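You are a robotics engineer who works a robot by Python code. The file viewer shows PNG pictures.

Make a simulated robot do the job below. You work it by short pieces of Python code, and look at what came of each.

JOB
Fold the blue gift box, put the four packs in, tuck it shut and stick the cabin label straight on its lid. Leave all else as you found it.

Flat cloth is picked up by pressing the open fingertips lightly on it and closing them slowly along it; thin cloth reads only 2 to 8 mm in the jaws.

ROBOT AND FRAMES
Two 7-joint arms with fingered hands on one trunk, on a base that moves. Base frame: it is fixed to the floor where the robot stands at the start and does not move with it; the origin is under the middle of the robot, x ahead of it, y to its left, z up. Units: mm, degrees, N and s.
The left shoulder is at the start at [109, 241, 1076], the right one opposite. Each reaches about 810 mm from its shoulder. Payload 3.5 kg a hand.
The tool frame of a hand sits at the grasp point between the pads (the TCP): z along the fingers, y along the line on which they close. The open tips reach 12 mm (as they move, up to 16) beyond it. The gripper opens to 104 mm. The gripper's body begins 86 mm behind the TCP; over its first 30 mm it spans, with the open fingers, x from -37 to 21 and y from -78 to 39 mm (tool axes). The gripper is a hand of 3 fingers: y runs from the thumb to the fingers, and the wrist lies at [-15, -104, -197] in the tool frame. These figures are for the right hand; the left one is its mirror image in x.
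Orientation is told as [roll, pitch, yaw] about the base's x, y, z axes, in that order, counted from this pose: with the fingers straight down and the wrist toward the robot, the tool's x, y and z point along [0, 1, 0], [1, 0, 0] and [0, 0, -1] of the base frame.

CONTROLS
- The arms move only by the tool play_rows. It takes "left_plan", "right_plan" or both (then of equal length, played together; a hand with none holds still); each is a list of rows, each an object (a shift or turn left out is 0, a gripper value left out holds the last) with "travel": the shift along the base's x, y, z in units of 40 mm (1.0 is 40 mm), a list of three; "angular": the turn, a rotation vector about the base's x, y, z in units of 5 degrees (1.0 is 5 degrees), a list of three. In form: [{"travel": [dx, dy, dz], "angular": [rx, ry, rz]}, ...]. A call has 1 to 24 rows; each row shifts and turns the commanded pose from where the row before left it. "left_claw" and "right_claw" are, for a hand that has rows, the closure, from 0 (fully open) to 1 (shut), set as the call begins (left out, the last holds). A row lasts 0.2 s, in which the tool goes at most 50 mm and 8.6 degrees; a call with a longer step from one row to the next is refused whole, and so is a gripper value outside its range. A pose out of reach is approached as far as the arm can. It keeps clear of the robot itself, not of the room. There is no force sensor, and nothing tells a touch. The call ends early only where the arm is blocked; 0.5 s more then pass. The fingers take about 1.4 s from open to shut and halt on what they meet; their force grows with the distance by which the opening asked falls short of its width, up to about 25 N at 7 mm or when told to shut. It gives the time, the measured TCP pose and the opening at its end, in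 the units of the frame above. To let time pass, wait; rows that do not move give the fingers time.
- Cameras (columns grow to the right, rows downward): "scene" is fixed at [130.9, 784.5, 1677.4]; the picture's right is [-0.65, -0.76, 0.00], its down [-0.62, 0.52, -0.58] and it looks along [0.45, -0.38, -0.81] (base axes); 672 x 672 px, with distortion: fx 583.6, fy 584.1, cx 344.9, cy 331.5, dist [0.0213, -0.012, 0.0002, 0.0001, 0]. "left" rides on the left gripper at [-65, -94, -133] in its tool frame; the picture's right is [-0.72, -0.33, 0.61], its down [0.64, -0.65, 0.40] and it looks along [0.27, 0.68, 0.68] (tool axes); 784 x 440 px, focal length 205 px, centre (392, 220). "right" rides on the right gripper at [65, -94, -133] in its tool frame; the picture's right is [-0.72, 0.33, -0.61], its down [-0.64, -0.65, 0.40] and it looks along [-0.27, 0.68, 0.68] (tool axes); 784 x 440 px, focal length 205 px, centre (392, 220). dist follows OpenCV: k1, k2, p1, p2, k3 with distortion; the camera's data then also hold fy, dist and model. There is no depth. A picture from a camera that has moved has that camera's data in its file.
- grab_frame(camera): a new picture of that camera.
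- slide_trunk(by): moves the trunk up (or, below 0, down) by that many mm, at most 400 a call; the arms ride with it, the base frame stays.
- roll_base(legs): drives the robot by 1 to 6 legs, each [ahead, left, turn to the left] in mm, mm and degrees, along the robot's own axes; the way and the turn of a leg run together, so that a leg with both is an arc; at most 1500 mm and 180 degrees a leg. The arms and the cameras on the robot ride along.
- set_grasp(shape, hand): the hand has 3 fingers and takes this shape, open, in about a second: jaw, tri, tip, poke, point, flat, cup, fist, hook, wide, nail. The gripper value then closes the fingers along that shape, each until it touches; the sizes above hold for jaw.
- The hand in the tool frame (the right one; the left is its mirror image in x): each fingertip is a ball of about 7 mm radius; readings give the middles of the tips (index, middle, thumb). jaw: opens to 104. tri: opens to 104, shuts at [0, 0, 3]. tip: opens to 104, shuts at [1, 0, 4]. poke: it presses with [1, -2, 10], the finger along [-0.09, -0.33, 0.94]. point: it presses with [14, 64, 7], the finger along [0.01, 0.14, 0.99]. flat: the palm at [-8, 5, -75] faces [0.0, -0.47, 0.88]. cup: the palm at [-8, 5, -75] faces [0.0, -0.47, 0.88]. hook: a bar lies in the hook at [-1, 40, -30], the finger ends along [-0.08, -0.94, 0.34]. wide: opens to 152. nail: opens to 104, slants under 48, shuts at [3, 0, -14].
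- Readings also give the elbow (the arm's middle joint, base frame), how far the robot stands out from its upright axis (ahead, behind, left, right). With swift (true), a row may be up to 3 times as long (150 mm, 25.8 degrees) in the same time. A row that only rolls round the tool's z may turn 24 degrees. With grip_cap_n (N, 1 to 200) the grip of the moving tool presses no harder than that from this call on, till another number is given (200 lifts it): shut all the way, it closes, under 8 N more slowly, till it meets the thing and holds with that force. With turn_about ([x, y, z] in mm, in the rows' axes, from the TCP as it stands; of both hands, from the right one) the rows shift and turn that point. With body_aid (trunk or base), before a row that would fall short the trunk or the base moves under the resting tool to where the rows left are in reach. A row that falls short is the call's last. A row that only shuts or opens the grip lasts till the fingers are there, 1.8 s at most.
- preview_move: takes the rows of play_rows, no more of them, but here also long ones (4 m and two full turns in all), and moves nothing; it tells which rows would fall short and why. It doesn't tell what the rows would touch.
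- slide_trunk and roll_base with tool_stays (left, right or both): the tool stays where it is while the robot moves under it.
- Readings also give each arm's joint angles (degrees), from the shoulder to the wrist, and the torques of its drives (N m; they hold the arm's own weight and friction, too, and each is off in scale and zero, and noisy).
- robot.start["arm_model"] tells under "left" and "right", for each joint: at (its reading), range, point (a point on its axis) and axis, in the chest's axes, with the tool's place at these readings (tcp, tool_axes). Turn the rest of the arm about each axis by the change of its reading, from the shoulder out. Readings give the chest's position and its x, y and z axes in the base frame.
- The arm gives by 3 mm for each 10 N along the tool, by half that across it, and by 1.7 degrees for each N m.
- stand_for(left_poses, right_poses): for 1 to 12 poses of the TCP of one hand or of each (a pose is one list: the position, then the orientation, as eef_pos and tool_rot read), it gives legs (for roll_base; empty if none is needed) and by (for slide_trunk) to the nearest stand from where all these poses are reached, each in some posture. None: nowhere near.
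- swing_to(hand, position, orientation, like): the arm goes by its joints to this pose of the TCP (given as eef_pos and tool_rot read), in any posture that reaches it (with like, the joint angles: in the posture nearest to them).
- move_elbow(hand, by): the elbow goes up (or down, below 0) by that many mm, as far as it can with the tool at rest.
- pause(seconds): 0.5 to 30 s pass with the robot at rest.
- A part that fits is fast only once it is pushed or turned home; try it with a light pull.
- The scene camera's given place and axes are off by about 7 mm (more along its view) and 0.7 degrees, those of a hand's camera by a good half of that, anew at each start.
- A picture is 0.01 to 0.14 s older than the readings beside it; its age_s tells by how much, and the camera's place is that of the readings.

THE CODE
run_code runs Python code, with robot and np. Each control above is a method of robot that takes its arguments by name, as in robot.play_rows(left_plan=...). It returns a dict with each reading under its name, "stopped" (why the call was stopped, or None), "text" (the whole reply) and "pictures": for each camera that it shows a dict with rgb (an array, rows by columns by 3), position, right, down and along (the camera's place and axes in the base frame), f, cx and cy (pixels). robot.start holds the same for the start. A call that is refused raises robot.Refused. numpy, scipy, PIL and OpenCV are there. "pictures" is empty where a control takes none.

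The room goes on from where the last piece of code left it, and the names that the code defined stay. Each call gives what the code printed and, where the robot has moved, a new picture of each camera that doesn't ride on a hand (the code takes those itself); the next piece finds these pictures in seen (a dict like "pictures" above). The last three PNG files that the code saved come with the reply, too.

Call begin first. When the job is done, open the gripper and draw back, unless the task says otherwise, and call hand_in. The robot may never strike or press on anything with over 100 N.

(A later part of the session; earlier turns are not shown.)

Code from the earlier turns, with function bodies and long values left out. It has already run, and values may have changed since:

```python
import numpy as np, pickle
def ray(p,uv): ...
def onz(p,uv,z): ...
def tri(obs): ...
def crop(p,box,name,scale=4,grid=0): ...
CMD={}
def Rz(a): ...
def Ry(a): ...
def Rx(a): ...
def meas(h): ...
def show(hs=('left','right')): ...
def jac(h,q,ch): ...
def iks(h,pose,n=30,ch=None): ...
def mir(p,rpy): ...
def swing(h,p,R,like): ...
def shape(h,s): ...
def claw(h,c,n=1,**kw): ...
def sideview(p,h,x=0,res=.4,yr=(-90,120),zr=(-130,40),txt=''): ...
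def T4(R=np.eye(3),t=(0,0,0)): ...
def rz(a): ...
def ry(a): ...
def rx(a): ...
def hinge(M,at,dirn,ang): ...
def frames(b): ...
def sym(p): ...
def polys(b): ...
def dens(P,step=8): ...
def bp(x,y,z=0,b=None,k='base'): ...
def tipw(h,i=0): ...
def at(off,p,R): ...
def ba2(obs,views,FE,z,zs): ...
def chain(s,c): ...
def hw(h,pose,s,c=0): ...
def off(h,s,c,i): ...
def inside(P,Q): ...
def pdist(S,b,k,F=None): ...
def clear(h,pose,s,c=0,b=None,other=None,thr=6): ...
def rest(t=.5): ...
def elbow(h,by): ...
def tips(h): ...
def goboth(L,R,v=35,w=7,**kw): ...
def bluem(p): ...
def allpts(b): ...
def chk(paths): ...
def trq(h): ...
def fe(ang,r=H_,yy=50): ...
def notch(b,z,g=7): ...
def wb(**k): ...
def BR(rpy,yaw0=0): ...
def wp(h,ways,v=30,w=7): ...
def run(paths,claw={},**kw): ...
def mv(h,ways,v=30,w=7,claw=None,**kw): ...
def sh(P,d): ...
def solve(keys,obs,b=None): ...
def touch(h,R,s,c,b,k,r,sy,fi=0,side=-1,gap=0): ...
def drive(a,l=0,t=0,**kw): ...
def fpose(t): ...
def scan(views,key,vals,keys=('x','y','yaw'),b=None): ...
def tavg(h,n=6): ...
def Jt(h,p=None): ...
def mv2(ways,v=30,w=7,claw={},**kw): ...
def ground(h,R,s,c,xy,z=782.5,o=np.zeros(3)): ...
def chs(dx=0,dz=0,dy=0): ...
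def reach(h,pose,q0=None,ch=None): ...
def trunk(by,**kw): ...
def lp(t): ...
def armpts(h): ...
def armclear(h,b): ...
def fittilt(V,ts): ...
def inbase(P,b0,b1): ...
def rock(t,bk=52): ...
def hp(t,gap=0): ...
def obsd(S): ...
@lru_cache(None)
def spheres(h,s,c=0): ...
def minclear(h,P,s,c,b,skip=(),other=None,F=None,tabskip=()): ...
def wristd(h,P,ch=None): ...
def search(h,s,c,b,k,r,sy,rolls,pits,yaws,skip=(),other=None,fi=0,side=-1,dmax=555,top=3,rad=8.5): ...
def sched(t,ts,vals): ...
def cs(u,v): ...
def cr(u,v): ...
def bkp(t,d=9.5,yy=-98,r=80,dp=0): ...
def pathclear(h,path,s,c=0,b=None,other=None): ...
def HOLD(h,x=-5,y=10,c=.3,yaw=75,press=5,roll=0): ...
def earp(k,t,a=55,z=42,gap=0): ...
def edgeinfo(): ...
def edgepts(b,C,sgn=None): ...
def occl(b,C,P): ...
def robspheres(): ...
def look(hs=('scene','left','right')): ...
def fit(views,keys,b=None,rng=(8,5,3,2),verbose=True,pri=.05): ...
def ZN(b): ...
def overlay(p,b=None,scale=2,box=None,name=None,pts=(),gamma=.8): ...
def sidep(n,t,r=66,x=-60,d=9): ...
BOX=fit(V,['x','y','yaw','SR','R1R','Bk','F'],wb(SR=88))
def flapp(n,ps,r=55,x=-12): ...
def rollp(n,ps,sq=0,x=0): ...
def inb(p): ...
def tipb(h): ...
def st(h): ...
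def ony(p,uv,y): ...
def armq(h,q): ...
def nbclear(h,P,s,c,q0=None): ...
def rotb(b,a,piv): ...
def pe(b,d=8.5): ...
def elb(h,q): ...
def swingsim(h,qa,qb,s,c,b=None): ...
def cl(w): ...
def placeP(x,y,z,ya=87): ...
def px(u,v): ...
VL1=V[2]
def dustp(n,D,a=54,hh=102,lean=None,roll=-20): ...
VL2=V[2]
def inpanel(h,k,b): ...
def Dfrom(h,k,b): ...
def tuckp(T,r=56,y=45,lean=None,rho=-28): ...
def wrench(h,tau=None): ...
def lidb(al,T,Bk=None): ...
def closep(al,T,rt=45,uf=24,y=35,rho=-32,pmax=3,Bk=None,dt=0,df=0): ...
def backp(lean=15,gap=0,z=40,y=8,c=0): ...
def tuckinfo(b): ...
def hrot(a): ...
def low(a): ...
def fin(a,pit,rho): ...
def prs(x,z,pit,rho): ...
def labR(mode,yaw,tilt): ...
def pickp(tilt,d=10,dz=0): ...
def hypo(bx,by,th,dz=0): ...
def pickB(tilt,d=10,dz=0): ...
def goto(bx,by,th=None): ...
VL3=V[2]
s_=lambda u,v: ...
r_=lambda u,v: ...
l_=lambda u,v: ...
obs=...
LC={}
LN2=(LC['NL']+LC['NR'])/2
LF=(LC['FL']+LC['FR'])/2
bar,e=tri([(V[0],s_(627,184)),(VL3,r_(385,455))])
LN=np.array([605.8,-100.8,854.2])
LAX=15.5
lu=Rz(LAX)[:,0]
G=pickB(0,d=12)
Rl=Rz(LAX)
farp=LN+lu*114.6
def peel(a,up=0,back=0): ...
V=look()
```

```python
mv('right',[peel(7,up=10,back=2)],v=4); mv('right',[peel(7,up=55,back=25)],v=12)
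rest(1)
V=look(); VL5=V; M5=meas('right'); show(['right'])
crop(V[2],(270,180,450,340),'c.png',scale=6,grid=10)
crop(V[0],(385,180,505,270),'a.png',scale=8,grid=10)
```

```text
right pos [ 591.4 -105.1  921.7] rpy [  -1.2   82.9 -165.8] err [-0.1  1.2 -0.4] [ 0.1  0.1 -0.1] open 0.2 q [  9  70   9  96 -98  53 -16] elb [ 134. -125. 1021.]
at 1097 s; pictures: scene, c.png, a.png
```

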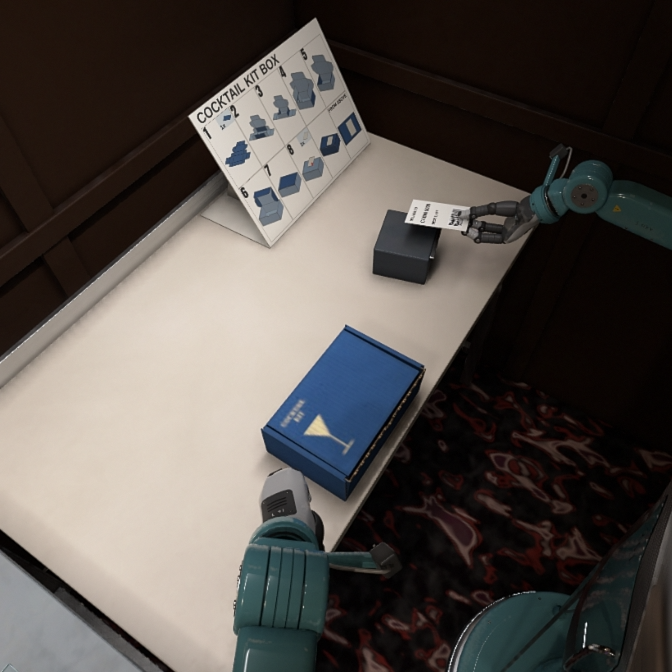

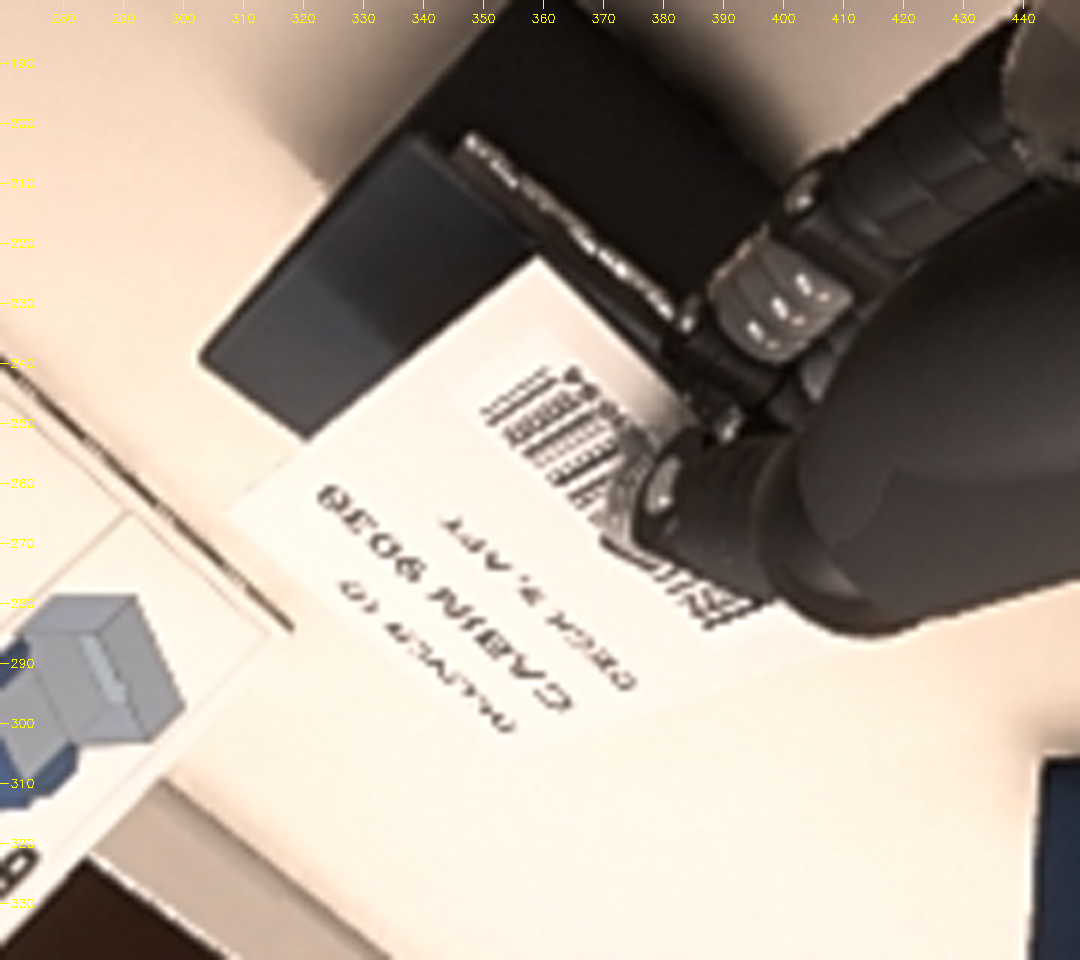

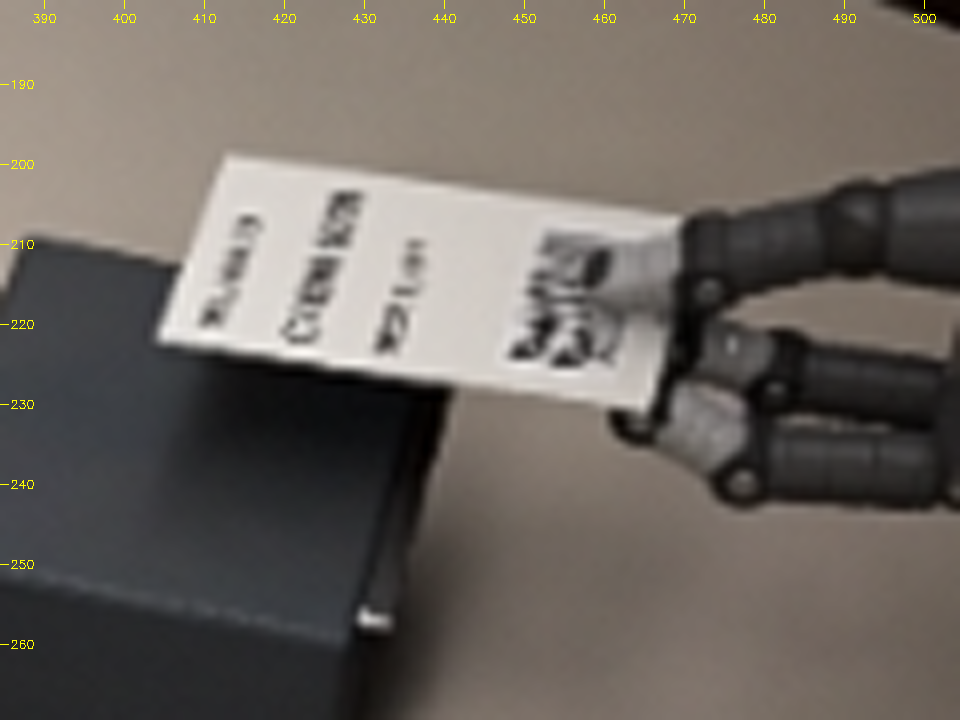

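```python
from scipy.optimize import least_squares
from scipy.spatial.transform import Rotation as Rot
LW2,LL2=38.2,57.3
LCN={'FL':(LL2,LW2,0),'FR':(LL2,-LW2,0),'NR':(-LL2,-LW2,0),'NL':(-LL2,LW2,0)}
def fitlab(obs,p0,R0):
    def res(x):
        R=Rot.from_rotvec(x[3:]).as_matrix()@R0; out=[]
        for k,v,uv in obs:
            X=p0+x[:3]+R@np.array(LCN[k]); out+=list(np.cross(X-v['position'],ray(v,uv))*(1 if np.linalg.norm(X-v['position'])<500 else .5))
        return out
    r=least_squares(res,np.zeros(6)); R=Rot.from_rotvec(r.x[3:]).as_matrix()@R0
    print('label',p0+r.x[:3],'rpy',Rot.from_matrix(R).as_euler('xyz',degrees=True),'res',np.round(np.linalg.norm(np.array(r.fun).reshape(-1,3),axis=1),1))
    return p0+r.x[:3],R
s_=lambda u,v:(385+u/8,180+v/8); r_=lambda u,v:(270+u/6,180+v/6)
o=[('FL',V[0],s_(156,343)),('FR',V[0],s_(225,153)),('NL',V[0],s_(650,411)),('NR',V[2],r_(541,255)),('FR',V[2],r_(228,511)),('FL',V[2],r_(506,762))]
Lp,LR=fitlab(o,M5[0]+M5[1][:,2]*48,Rz(LAX)@Ry(7))
Lh=(M5[1].T@(Lp-M5[0]),M5[1].T@LR); print(Lh)
def labpose(th,up=0,dx=0,dy=0,dyaw=0,roll=0):
    R=Rz(BOX['yaw']+dyaw)@Ry(th)@Rx(roll); far=bp(LID0+57.3+dx,-21.5+dy,84.4+up); c=far-R[:,0]*57.3
    Rh=R@Lh[1].T; return (c-Rh@Lh[0],Rh)
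LID0=1.5
bc=lidb(0,90,90.5); bc['F']=84.5
for th in (17,19,21,23): P=labpose(th); print(th,inb(P[0]),clear('right',P,'jaw',1,bc,thr=12),'|',clear('right',sh(P,(0,0,4)),'jaw',.88,bc,thr=12))
H=labpose(21,up=35)
ways=[(np.array([570,20,960.]),Rz(-6)@CMD['right'][1]),sh(H,(0,-110,15)),H]
print(chk({'right':wp('right',ways+[labpose(21)])}))
```

```text
label [637.2 -93.4 915.7] rpy [ 7.1  3.4 15.7] res [1.1 0.5 0.4 0.3 0.2 0.6]
(array([ 0.9,  0.2, 47.7]), array([[-0. , -1. ,  0.1],
       [-0.1, -0.1, -1. ],
       [ 1. , -0. , -0.1]]))
17 [-40.6 -20.  118. ] F:middle1/5.0 Ld:middle1/4.2 Tk:middle1/4.2 | F:middle1/4.2 Ld:middle1/4.9 Tk:middle1/4.9
19 [-39.3 -20.  121.4] F:middle1/9.6 Ld:middle1/8.6 Tk:middle1/8.6 | F:middle1/9.1 Ld:middle1/9.5 Tk:middle1/9.5
21 [-38.  -20.  124.8]  | 
23 [-36.5 -20.  128.2]  | 
ok
at 1097 s; pictures: scene
```

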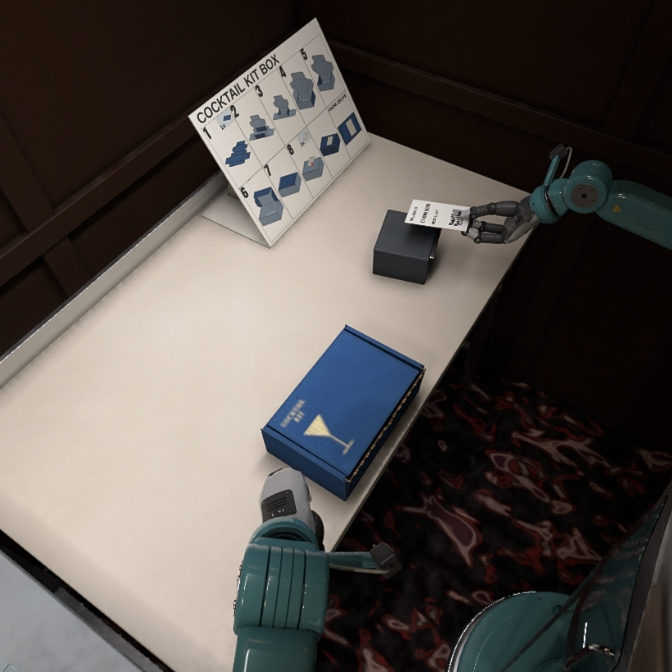

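```python
H=labpose(18,up=30)
ways=[(np.array([570,20,960.]),Rz(-6)@CMD['right'][1]),sh(H,(0,-110,15)),H]
print(pathclear('right',wp('right',ways),'jaw',1,bc,other=hw('left',CMD['left'],'jaw',.56)))
mv('right',ways,v=20,w=5); rest(1); show()
V=look(); M6=meas('right'); VL6=V
def labnow(): M=meas('right'); return M[0]+M[1]@Lh[0],M[1]@Lh[1]
def labpts(L): return [L[0]+L[1]@np.array(v) for v in LCN.values()]
crop(V[0],(250,315,440,505),'a.png',scale=6,grid=10)
crop(V[2],(260,170,500,400),'c.png',scale=5,grid=10)
overlay(V[1],{},scale=1.5,name='b.png',pts=labpts(labnow()))
```

```text
(35.9, 'Tk:middle1', 14)
left pos [507.1 535.2 999.7] rpy [ -9.9   0.1 -36.7] err [ 0.   0.  -0.1] [0. 0. 0.] open 46.2 q [118  54 -97 117  92 -55  32] elb [ 295.  867. 1177.]
right pos [558.9 286.5 929.5] rpy [  17.5   67.2 -163.6] err [-1.   0.2 -0.6] [-0.   0.  -0.1] open 0.2 q [  83   27  -76  118 -134  105   78] elb [ 379.   49. 1039.]
at 1103 s; pictures: scene, a.png, c.png, b.png
```

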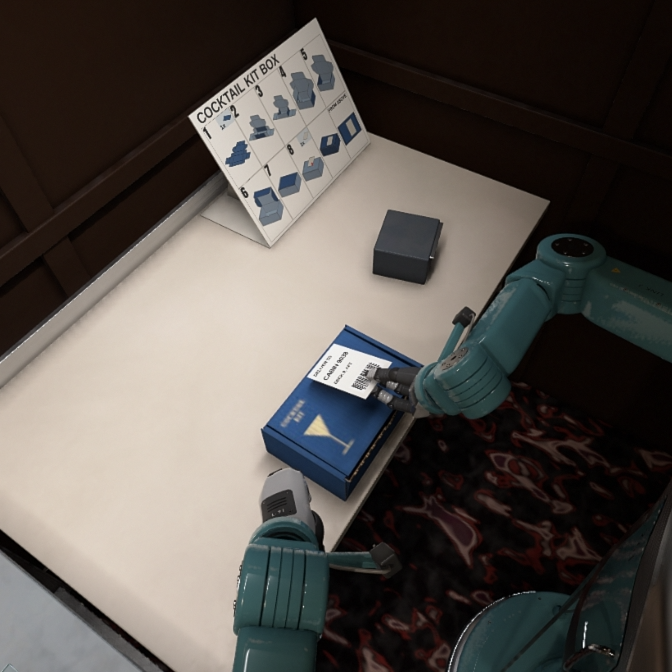

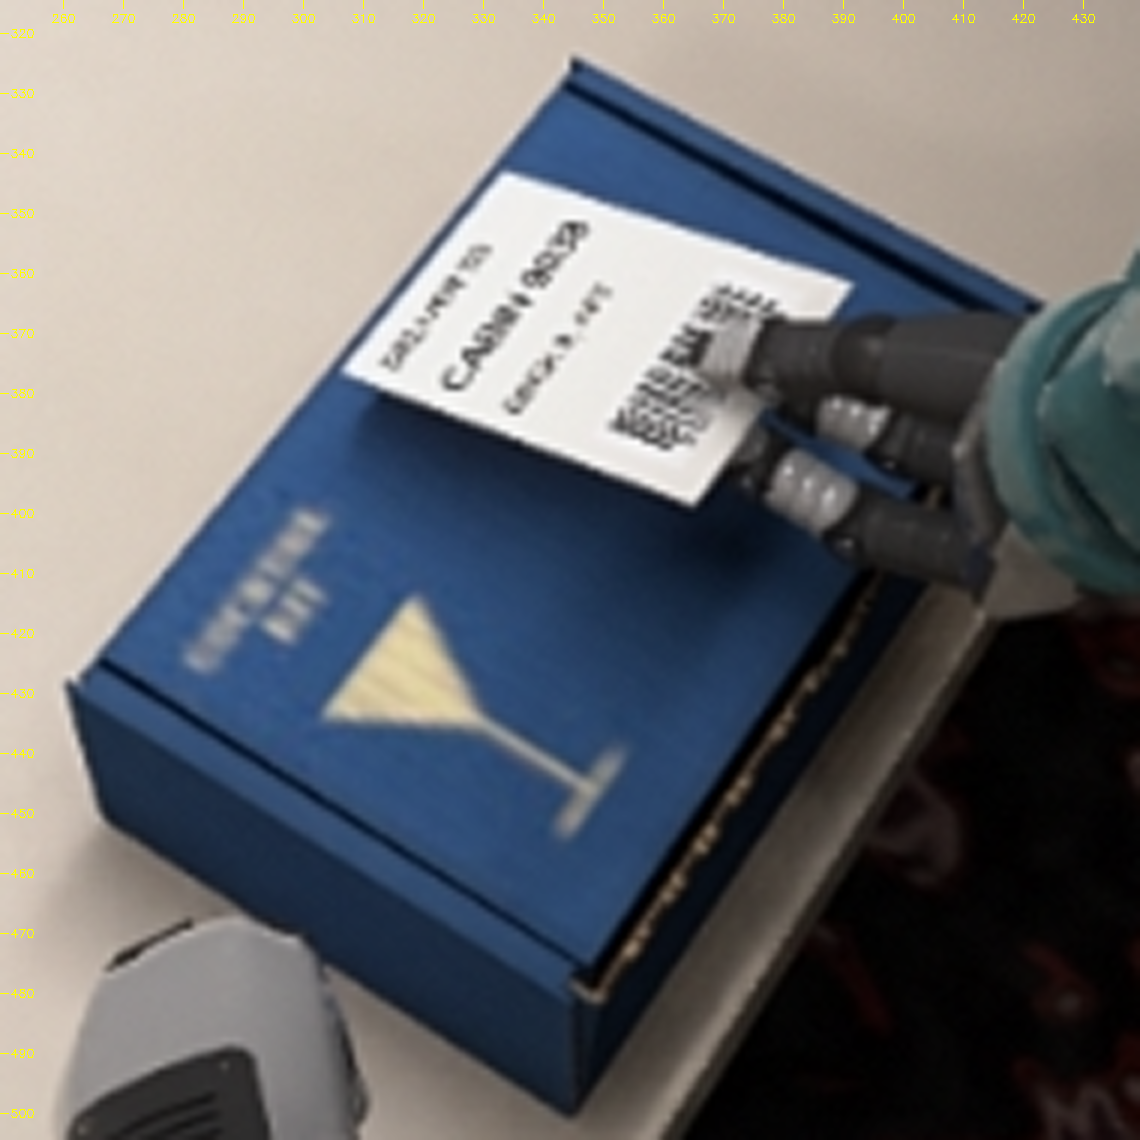

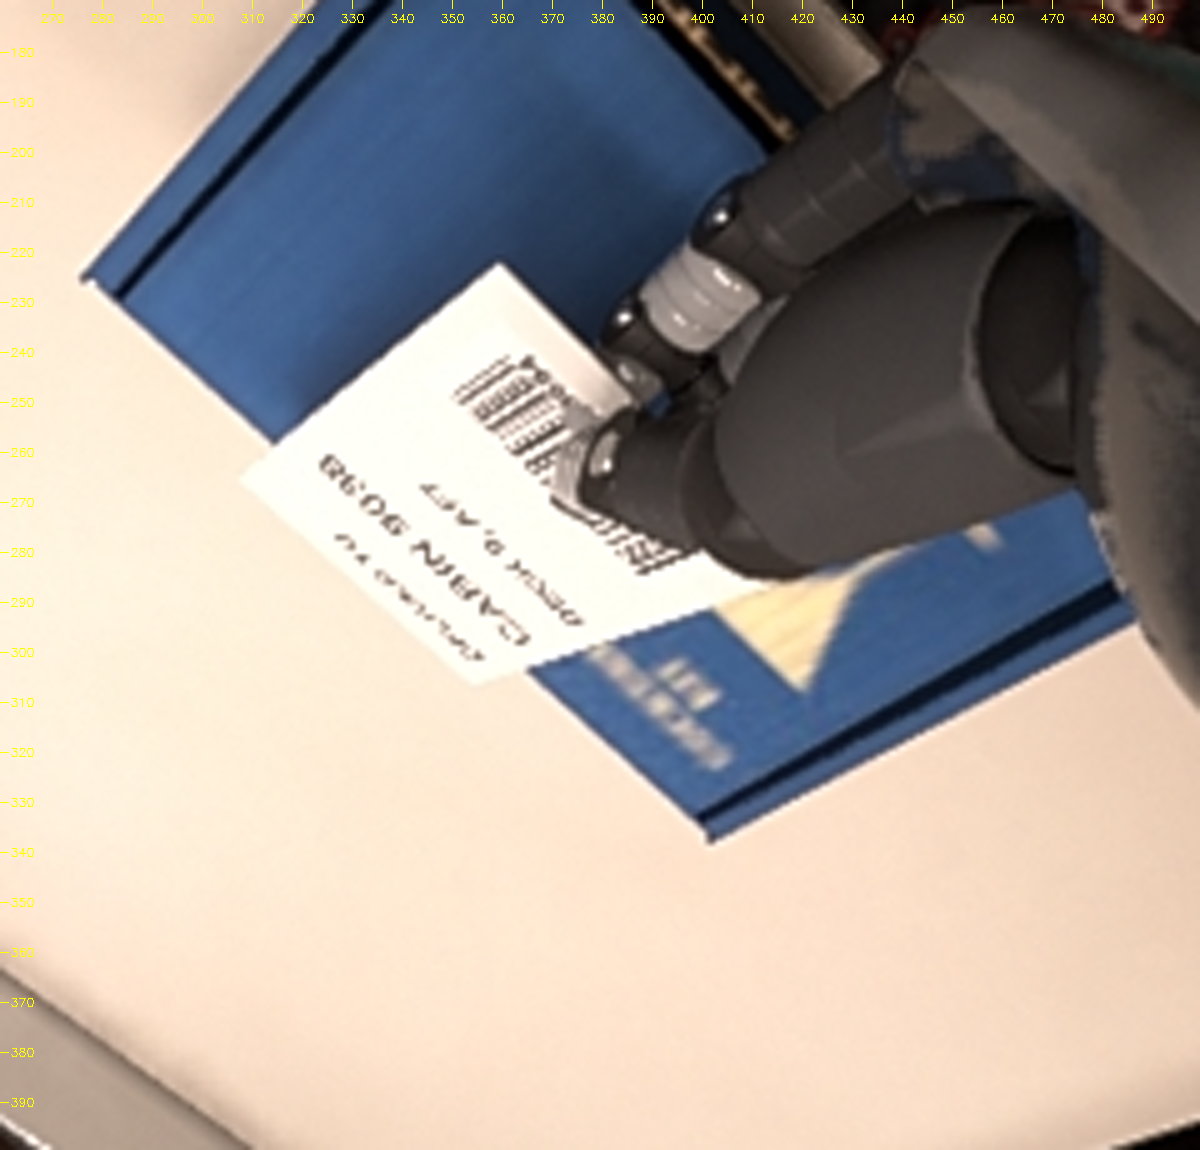

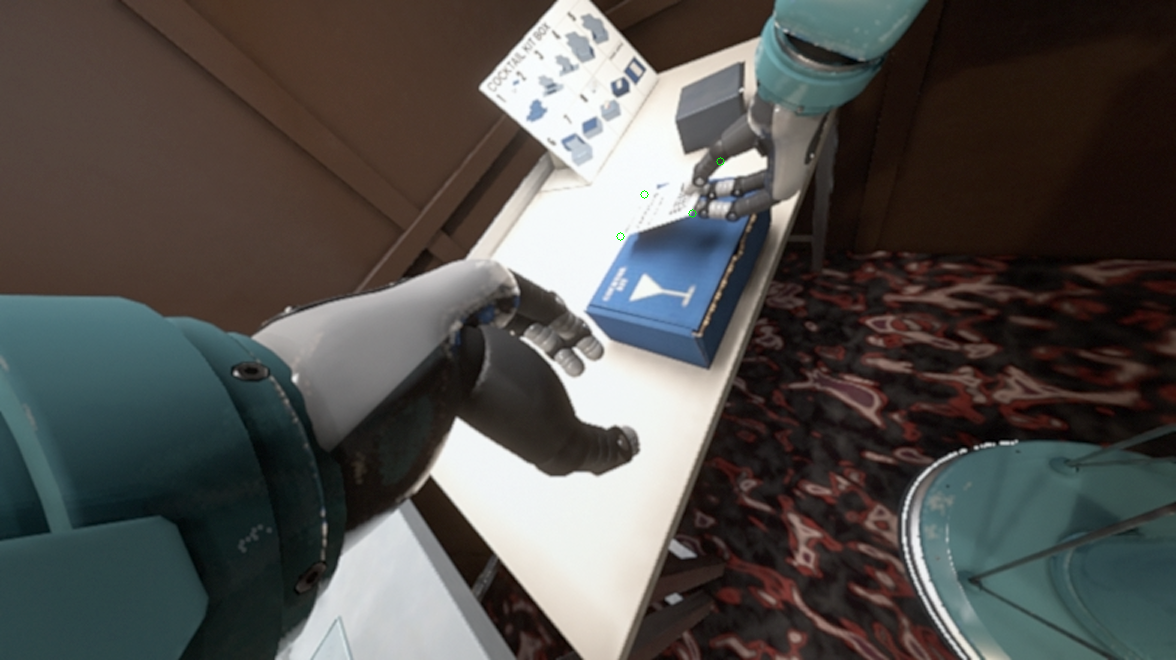

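```python
s_=lambda u,v:(250+u/6,315+v/6); r_=lambda u,v:(260+u/5,170+v/5)
o=[('FL',V[0],s_(340,373)),('FR',V[0],s_(506,170)),('NR',V[0],s_(855,285)),('NL',V[0],s_(695,506)),('NR',V[2],r_(500,261)),('FR',V[2],r_(240,481)),('FL',V[2],r_(477,686))]
print(labnow()[0],Rot.from_matrix(labnow()[1]).as_euler('xyz',degrees=True))
Lp,LR=fitlab(o,*labnow())
print('back R',tri([(V[0],s_(563,88)),(V[2],r_(122,302))]),'back L',tri([(V[0],s_(102,657)),(V[2],r_(699,815))]))
ZL=864.4
def ang(a,b): return round(np.degrees(np.arctan2(b[1]-a[1],b[0]-a[0])),2)
sBR,sBL,sFL=[onz(V[0],s_(*uv),ZL) for uv in ((563,88),(102,657),(588,966))]
print('scene',sBR,sBL,sFL,ang(sBR,sBL)-90,ang(sFL,sBL),ang(onz(V[0],s_(990,316),ZL),sBR))
rBR,rBL,rR,rL,rF1,rF2=[onz(V[2],r_(*uv),ZL) for uv in ((122,302),(699,815),(400,0),(1110,577),(630,0),(770,158))]
print('right',rBR,rBL,rR,rL,rF1,rF2,ang(rBR,rBL)-90,ang(rR,rBR),ang(rL,rBL))
print([inb(p).round(1) for p in (sBR,sBL,sFL,rBR,rBL,rR,rL,rF1,rF2)])
print([inb(p).round(1) for p in labpts((Lp,LR))])
```

```text
[603.1 283.7 911.8] [-0.  18.  -1.7]
label [604.2 285.6 913. ] rpy [-0.2 17.6 -1.4] res [0.6 1.  0.5 0.4 0.6 0.4 0.3]
back R (array([669.9, 194.3, 863.5]), [1.1, 1.1]) back L (array([675.7, 411.9, 864.6]), [0.0, 0.0])
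scene [668.9 195.9 864.4] [675.8 411.8 864.4] [525.5 417.3 864.4] -1.8299999999999983 -2.09 -1.81
right [670.2 193.6 864.4] [675.8 412.  864.4] [555.8 198.  864.4] [533.9 411.9 864.4] [519.5 233.2 864.4] [521.7 278.  864.4] -1.480000000000004 -2.17 0.05
[array([  71.5, -107.4,   84. ]), array([ 72.4, 108.6,  84. ]), array([-78. , 109.9,  84. ]), array([  72.9, -109.6,   84. ]), array([ 72.4, 108.9,  84. ]), array([ -41.6, -108.4,   84. ]), array([-69.4, 104.8,  84. ]), array([-78.8, -74.3,  84. ]), array([-77.9, -29.4,  84. ])]
[array([ 58.8,  18.9, 115.2]), array([ 59.1, -57.5, 115.4]), array([-50.1, -57.9, 150.1]), array([-50.5,  18.5, 149.8])]
at 1103 s; pictures: none, as the robot has not moved
```

```python
Lh=(M6[1].T@(Lp-M6[0]),M6[1].T@LR); LID0=-2.5; BOX.update(yaw=-1.65)
shape('left','point')
ol_=off('left','point',0,0)
def pin(x,y,z,pit=-12,ya=-70): return at(ol_,bp(x,y,z),BR([0,pit,ya]))
RP=labpose(18,up=3)
print(clear('left',pin(47,-21.5,93.5),'point',0,bc,other=hw('right',labpose(18),'jaw',1),thr=15),wristd('left',pin(47,-21.5,93.5)))
mv('right',[RP],v=5); rest(.5)
V=look(); VL7=V; M7=meas('right'); show(['right'])
print([inb(p).round(1) for p in labpts(labnow())])
crop(V[0],(250,315,440,505),'a.png',scale=6,grid=10)
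crop(V[2],(260,170,500,400),'c.png',scale=5,grid=10)
```

```text
Ld:indextip/3.0 534.2937243727189
right pos [555.2 285.3 901. ] rpy [  16.7   66.7 -164.3] err [ 0.2  0.5 -1.3] [-0.   0.2  0.3] open 0.2 q [  83   28  -81  118 -136  101   81] elb [ 375.   44. 1040.]
[array([54.7, 17.8, 85.8]), array([ 55.1, -58.6,  85.8]), array([-53.8, -59.2, 121.5]), array([-54.2,  17.2, 121.5])]
at 1107 s; pictures: scene, a.png, c.png
```

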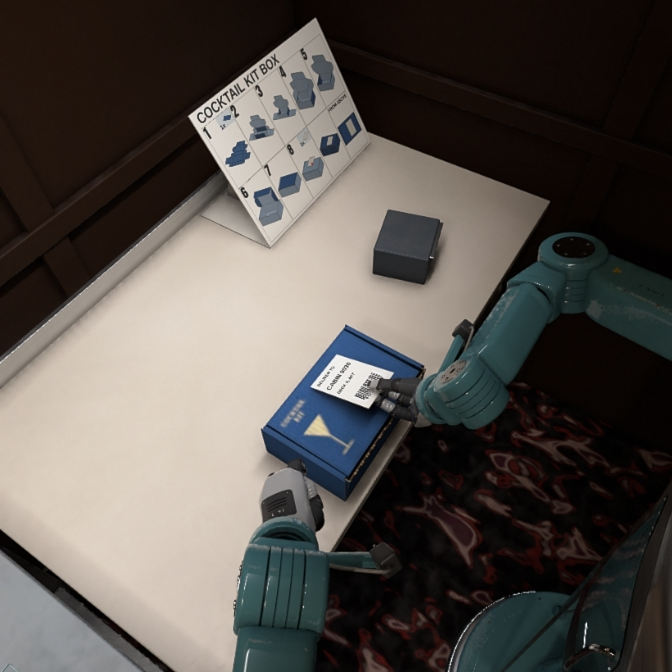

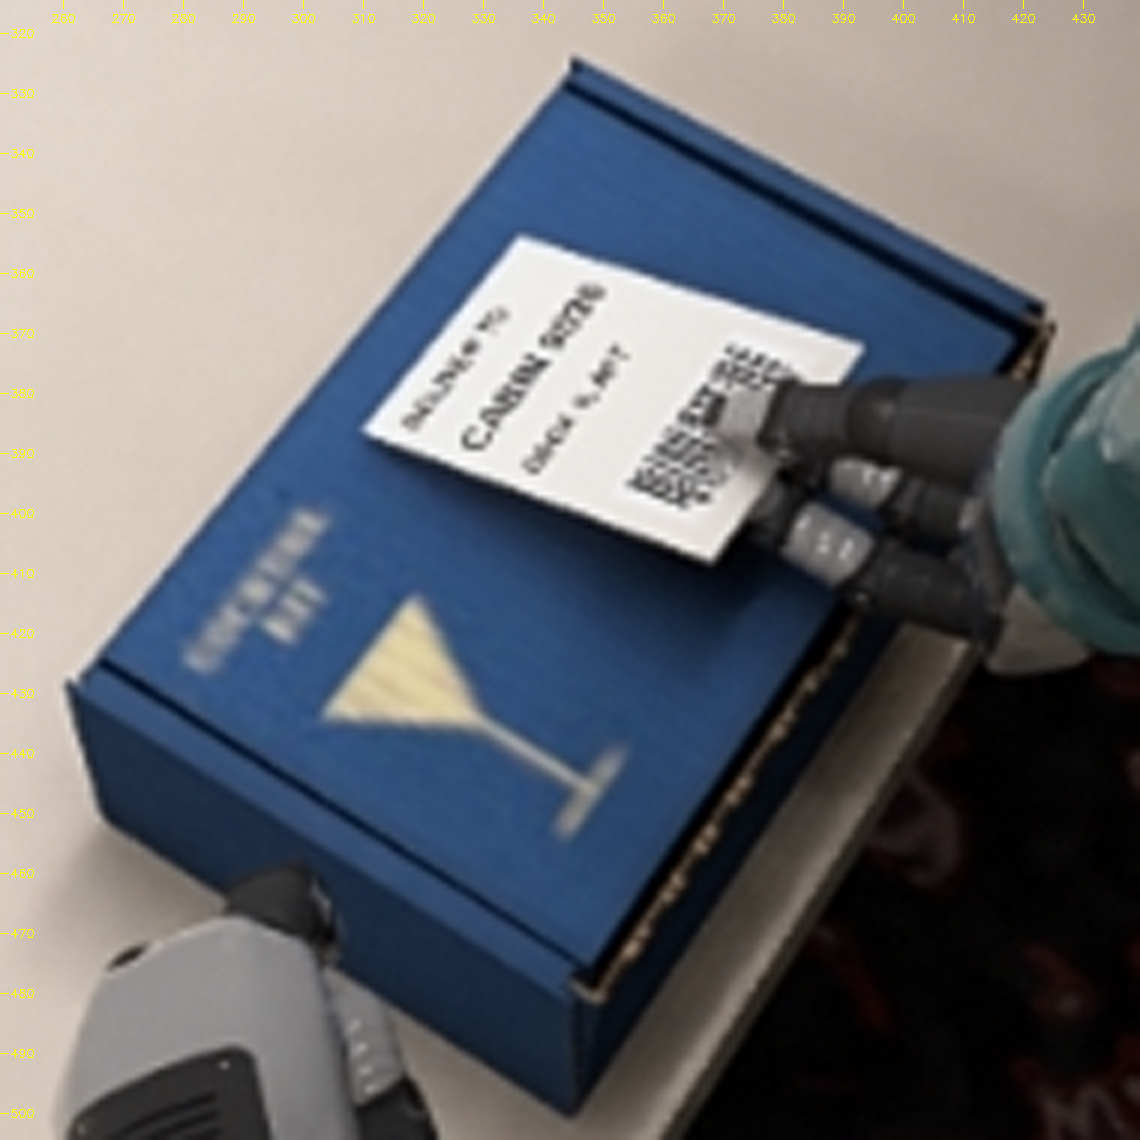

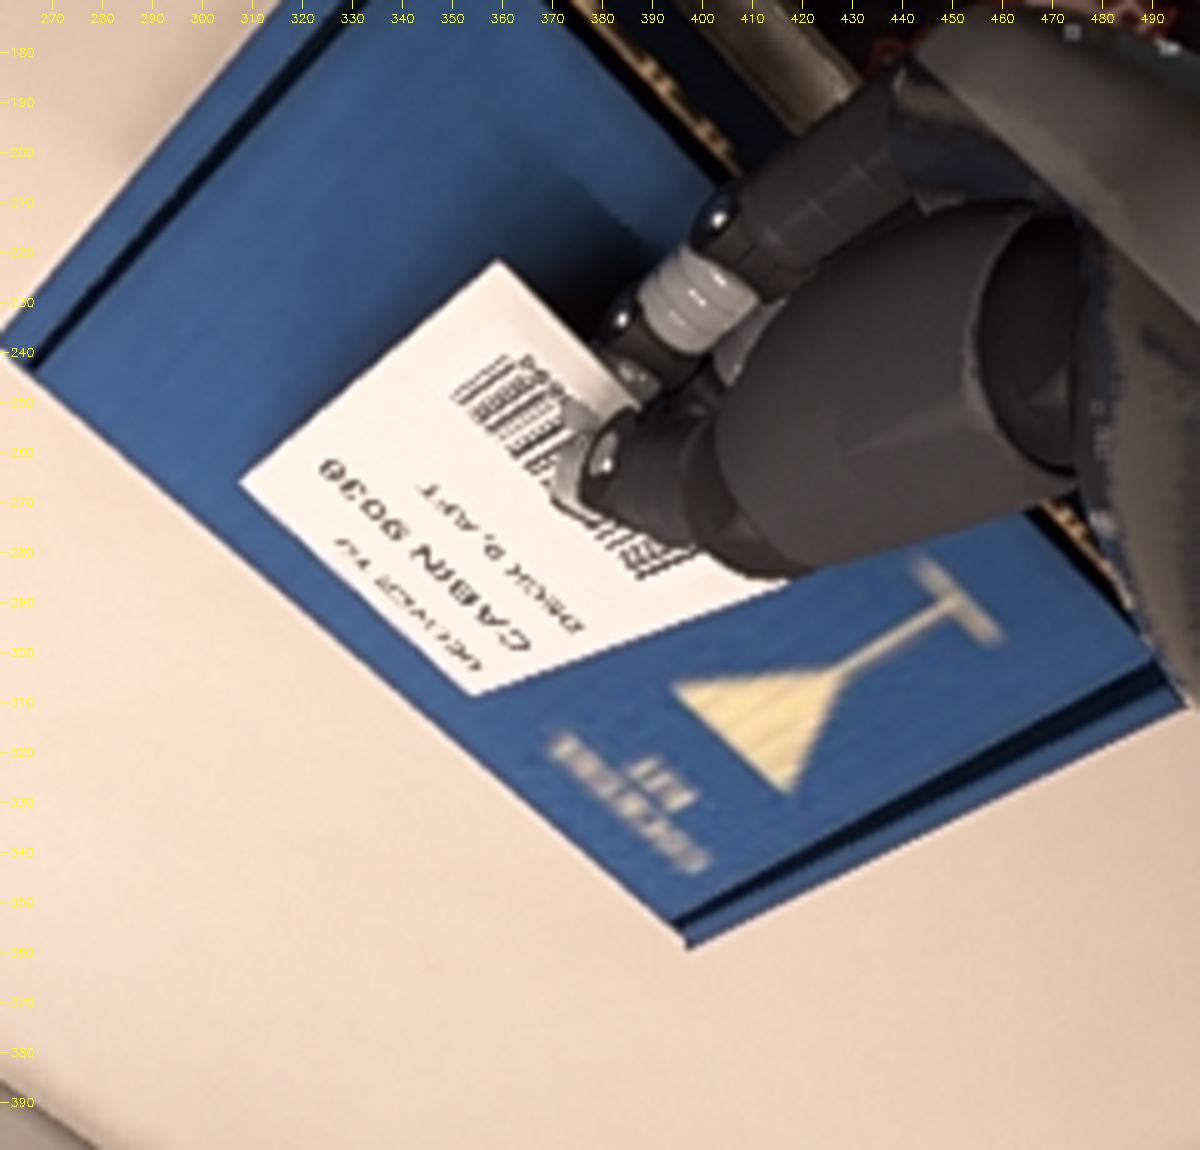

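```python
a=[inb(onz(V[0],s_(*uv),ZL)) for uv in ((360,431),(519,235),(563,88),(102,657))]; print(np.round(a,1),ang(a[1],a[0])-90,ang(a[2],a[3])-90)
c=[inb(onz(V[2],r_(*uv),ZL)) for uv in ((474,697),(238,483),(36,371),(672,922))]; print(np.round(c,1),ang(c[1],c[0])-90,ang(c[2],c[3])-90)
o=[('FL',V[0],s_(360,431)),('FR',V[0],s_(519,235)),('NR',V[0],s_(866,345)),('NL',V[0],s_(713,564)),('NR',V[2],r_(498,259)),('FR',V[2],r_(238,483)),('FL',V[2],r_(474,697))]
L7=fitlab(o,*labnow()); print([inb(p).round(1) for p in labpts(L7)])
```

```text
[[  55.1   17.6   84. ]
 [  54.2  -58.3   84. ]
 [  71.6 -107.3   84. ]
 [  72.3  108.7   84. ]] -0.7099999999999937 -0.18000000000000682
[[  60.8   21.1   84. ]
 [  59.   -58.7   84. ]
 [  74.  -109.8   84. ]
 [  74.8  109.2   84. ]] -1.2900000000000063 -0.20999999999999375
label [600.1 284.4 885.9] rpy [ 1.3 17.5 -0.9] res [0.9 1.2 0.5 0.8 0.7 0.8 0.6]
[array([54.6, 18.2, 89. ]), array([ 55.2, -58.2,  87.4]), array([-54.1, -59.7, 121.9]), array([-54.6,  16.7, 123.6])]
at 1107 s; pictures: none, as the robot has not moved
```

```python
mv('right',[labpose(18,up=.8,dyaw=-.1)],v=2)
oth=hw('right',CMD['right'],'jaw',1)
ways=[pin(30,120,170),pin(47,-21.5,130),pin(47,-21.5,101)]
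print(pathclear('left',wp('left',ways),'point',0,bc,other=oth))
mv('left',ways[:2],v=25); mv('left',ways[2:],v=8); show(); print(tipb('left'))
V=look()
crop(V[2],(260,170,500,400),'c.png',scale=5,grid=10)
overlay(V[1],{},scale=1.5,name='b.png',pts=labpts(labnow()))
```

```text
(10.5, 'Ld:indextip', 11)
left pos [641.4 347.  869. ] rpy [ -0.2 -12.  -71.3] err [ 1.3  0.8 -0.5] [-0.1  0.2  0.3] open 96.2 q [ 91  11 -88  59 109 -42 -37] elb [ 400.  672. 1071.]
right pos [554.3 284.9 899.2] rpy [  16.7   66.7 -164.9] err [-0.6 -0.  -0.9] [-0.   0.2 -0.2] open 0.2 q [  83   28  -81  118 -136  101   81] elb [ 375.   44. 1039.]
[array([ 46.7, -18.8, 102.1]), array([ 43. ,  64.4, 143.2]), array([ 32.3,  13.6, 121.9])]
at 1112 s; pictures: scene, c.png, b.png
```

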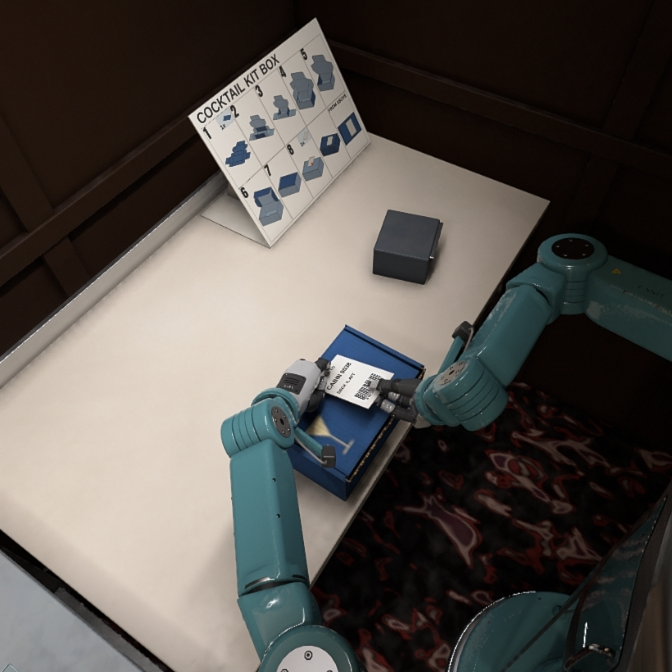

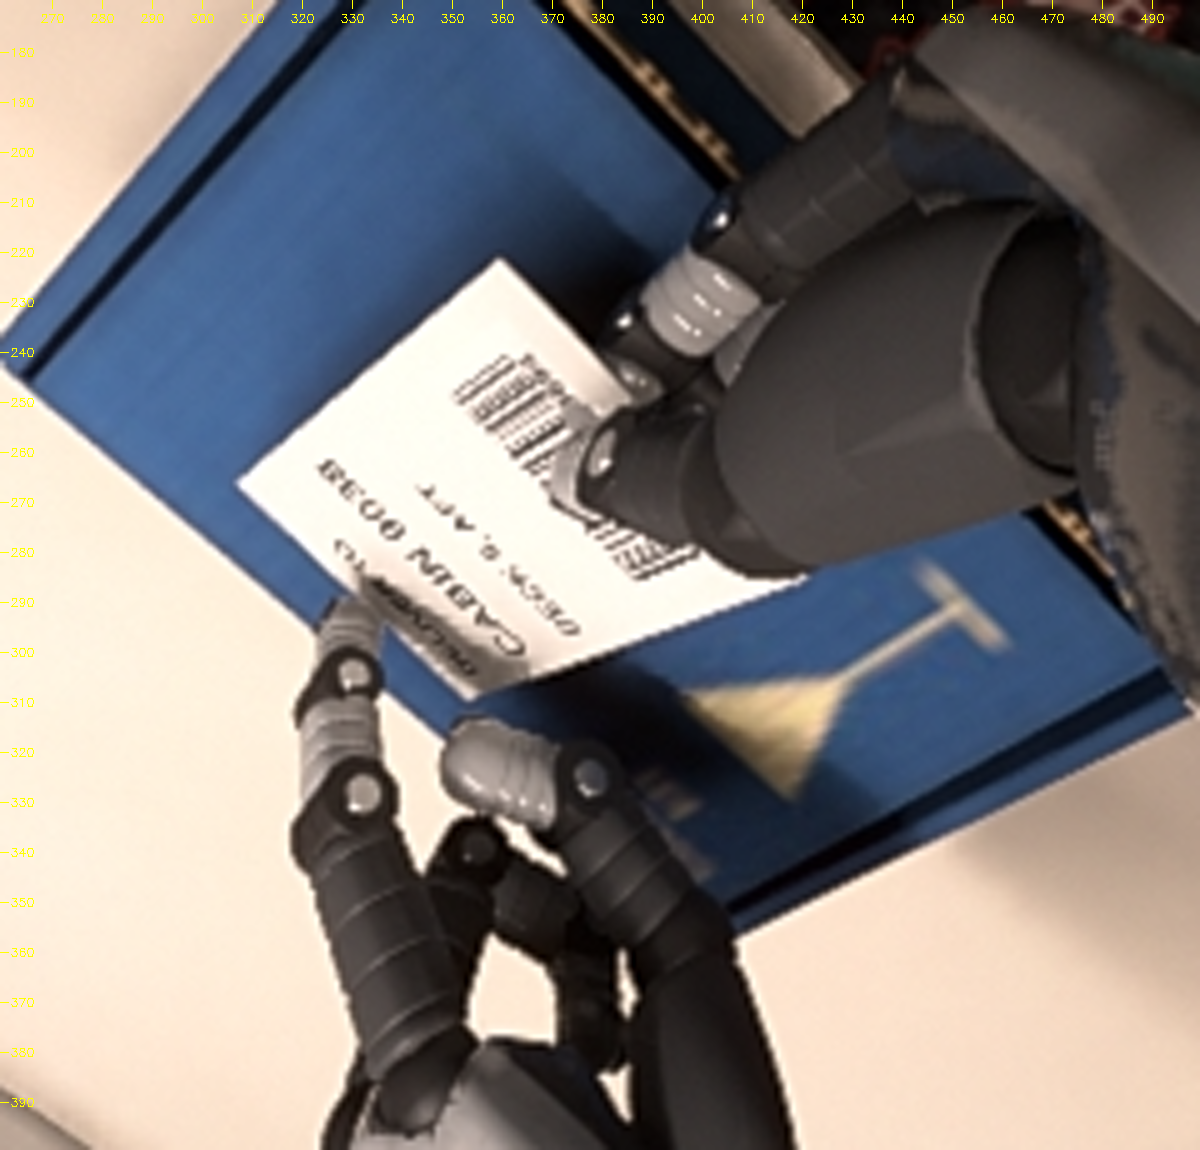

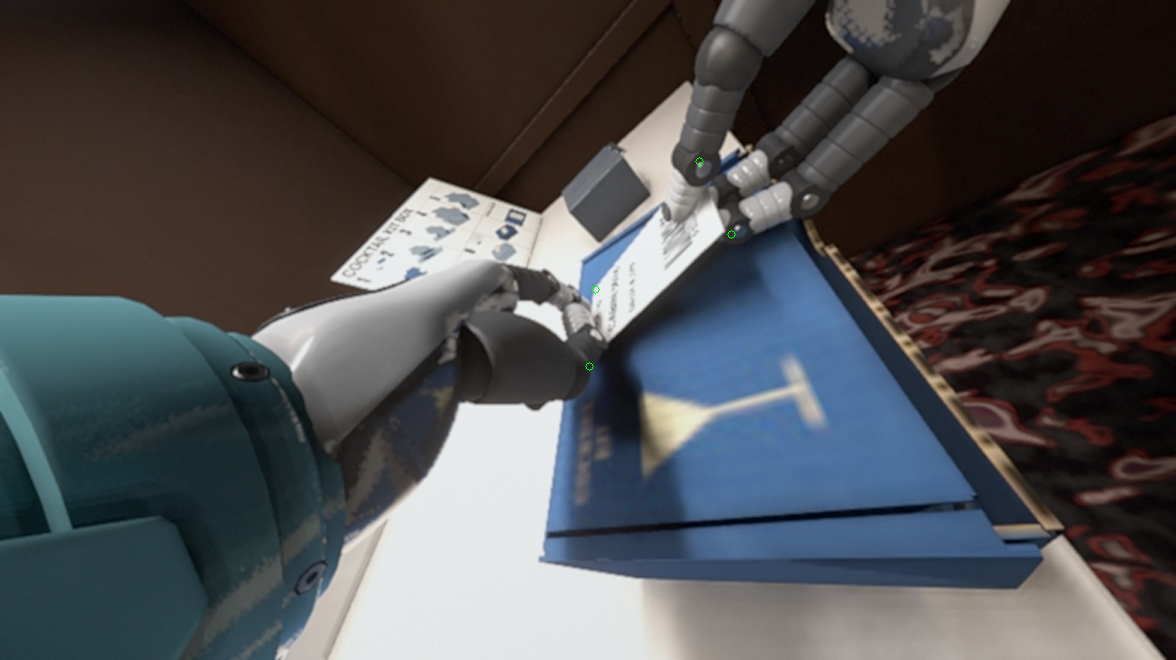

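```python
mv('left',[pin(48,-23.5,95),pin(48,-23.5,90)],v=2); show(['left']); print(tipb('left')[0])
mv('right',[sh(CMD['right'],(0,0,1))],v=2,claw=.86,grip_cap_n=200); rest(1)
print(tipb('right'),tipb('left')[0]); show(['right'])
V=look()
crop(V[2],(260,170,500,400),'c.png',scale=5,grid=10)
crop(V[1],(340,60,640,330),'b.png',scale=4)
```

```text
left pos [641.6 344.2 859.1] rpy [ -0.2 -12.3 -71.3] err [0.5 0.  0.6] [-0.3  0.1  0.3] open 0.0 q [ 90  11 -87  58 108 -41 -38] elb [ 401.  669. 1062.]
[ 49.  -22.9  92.5]
[array([-46.1, -29.8, 104.6]), array([-46.9, -11.8, 104.8]), array([-36.1, -19.9, 133.6])] [ 47.5 -23.5  91.3]
right pos [555.5 285.1 901.2] rpy [  16.7   66.7 -164.9] err [0.6 0.1 0.1] [-0.   0.2 -0.2] open 14.3 q [  83   28  -81  118 -136  101   81] elb [ 375.   44. 1039.]
at 1115 s; pictures: scene, c.png, b.png
```

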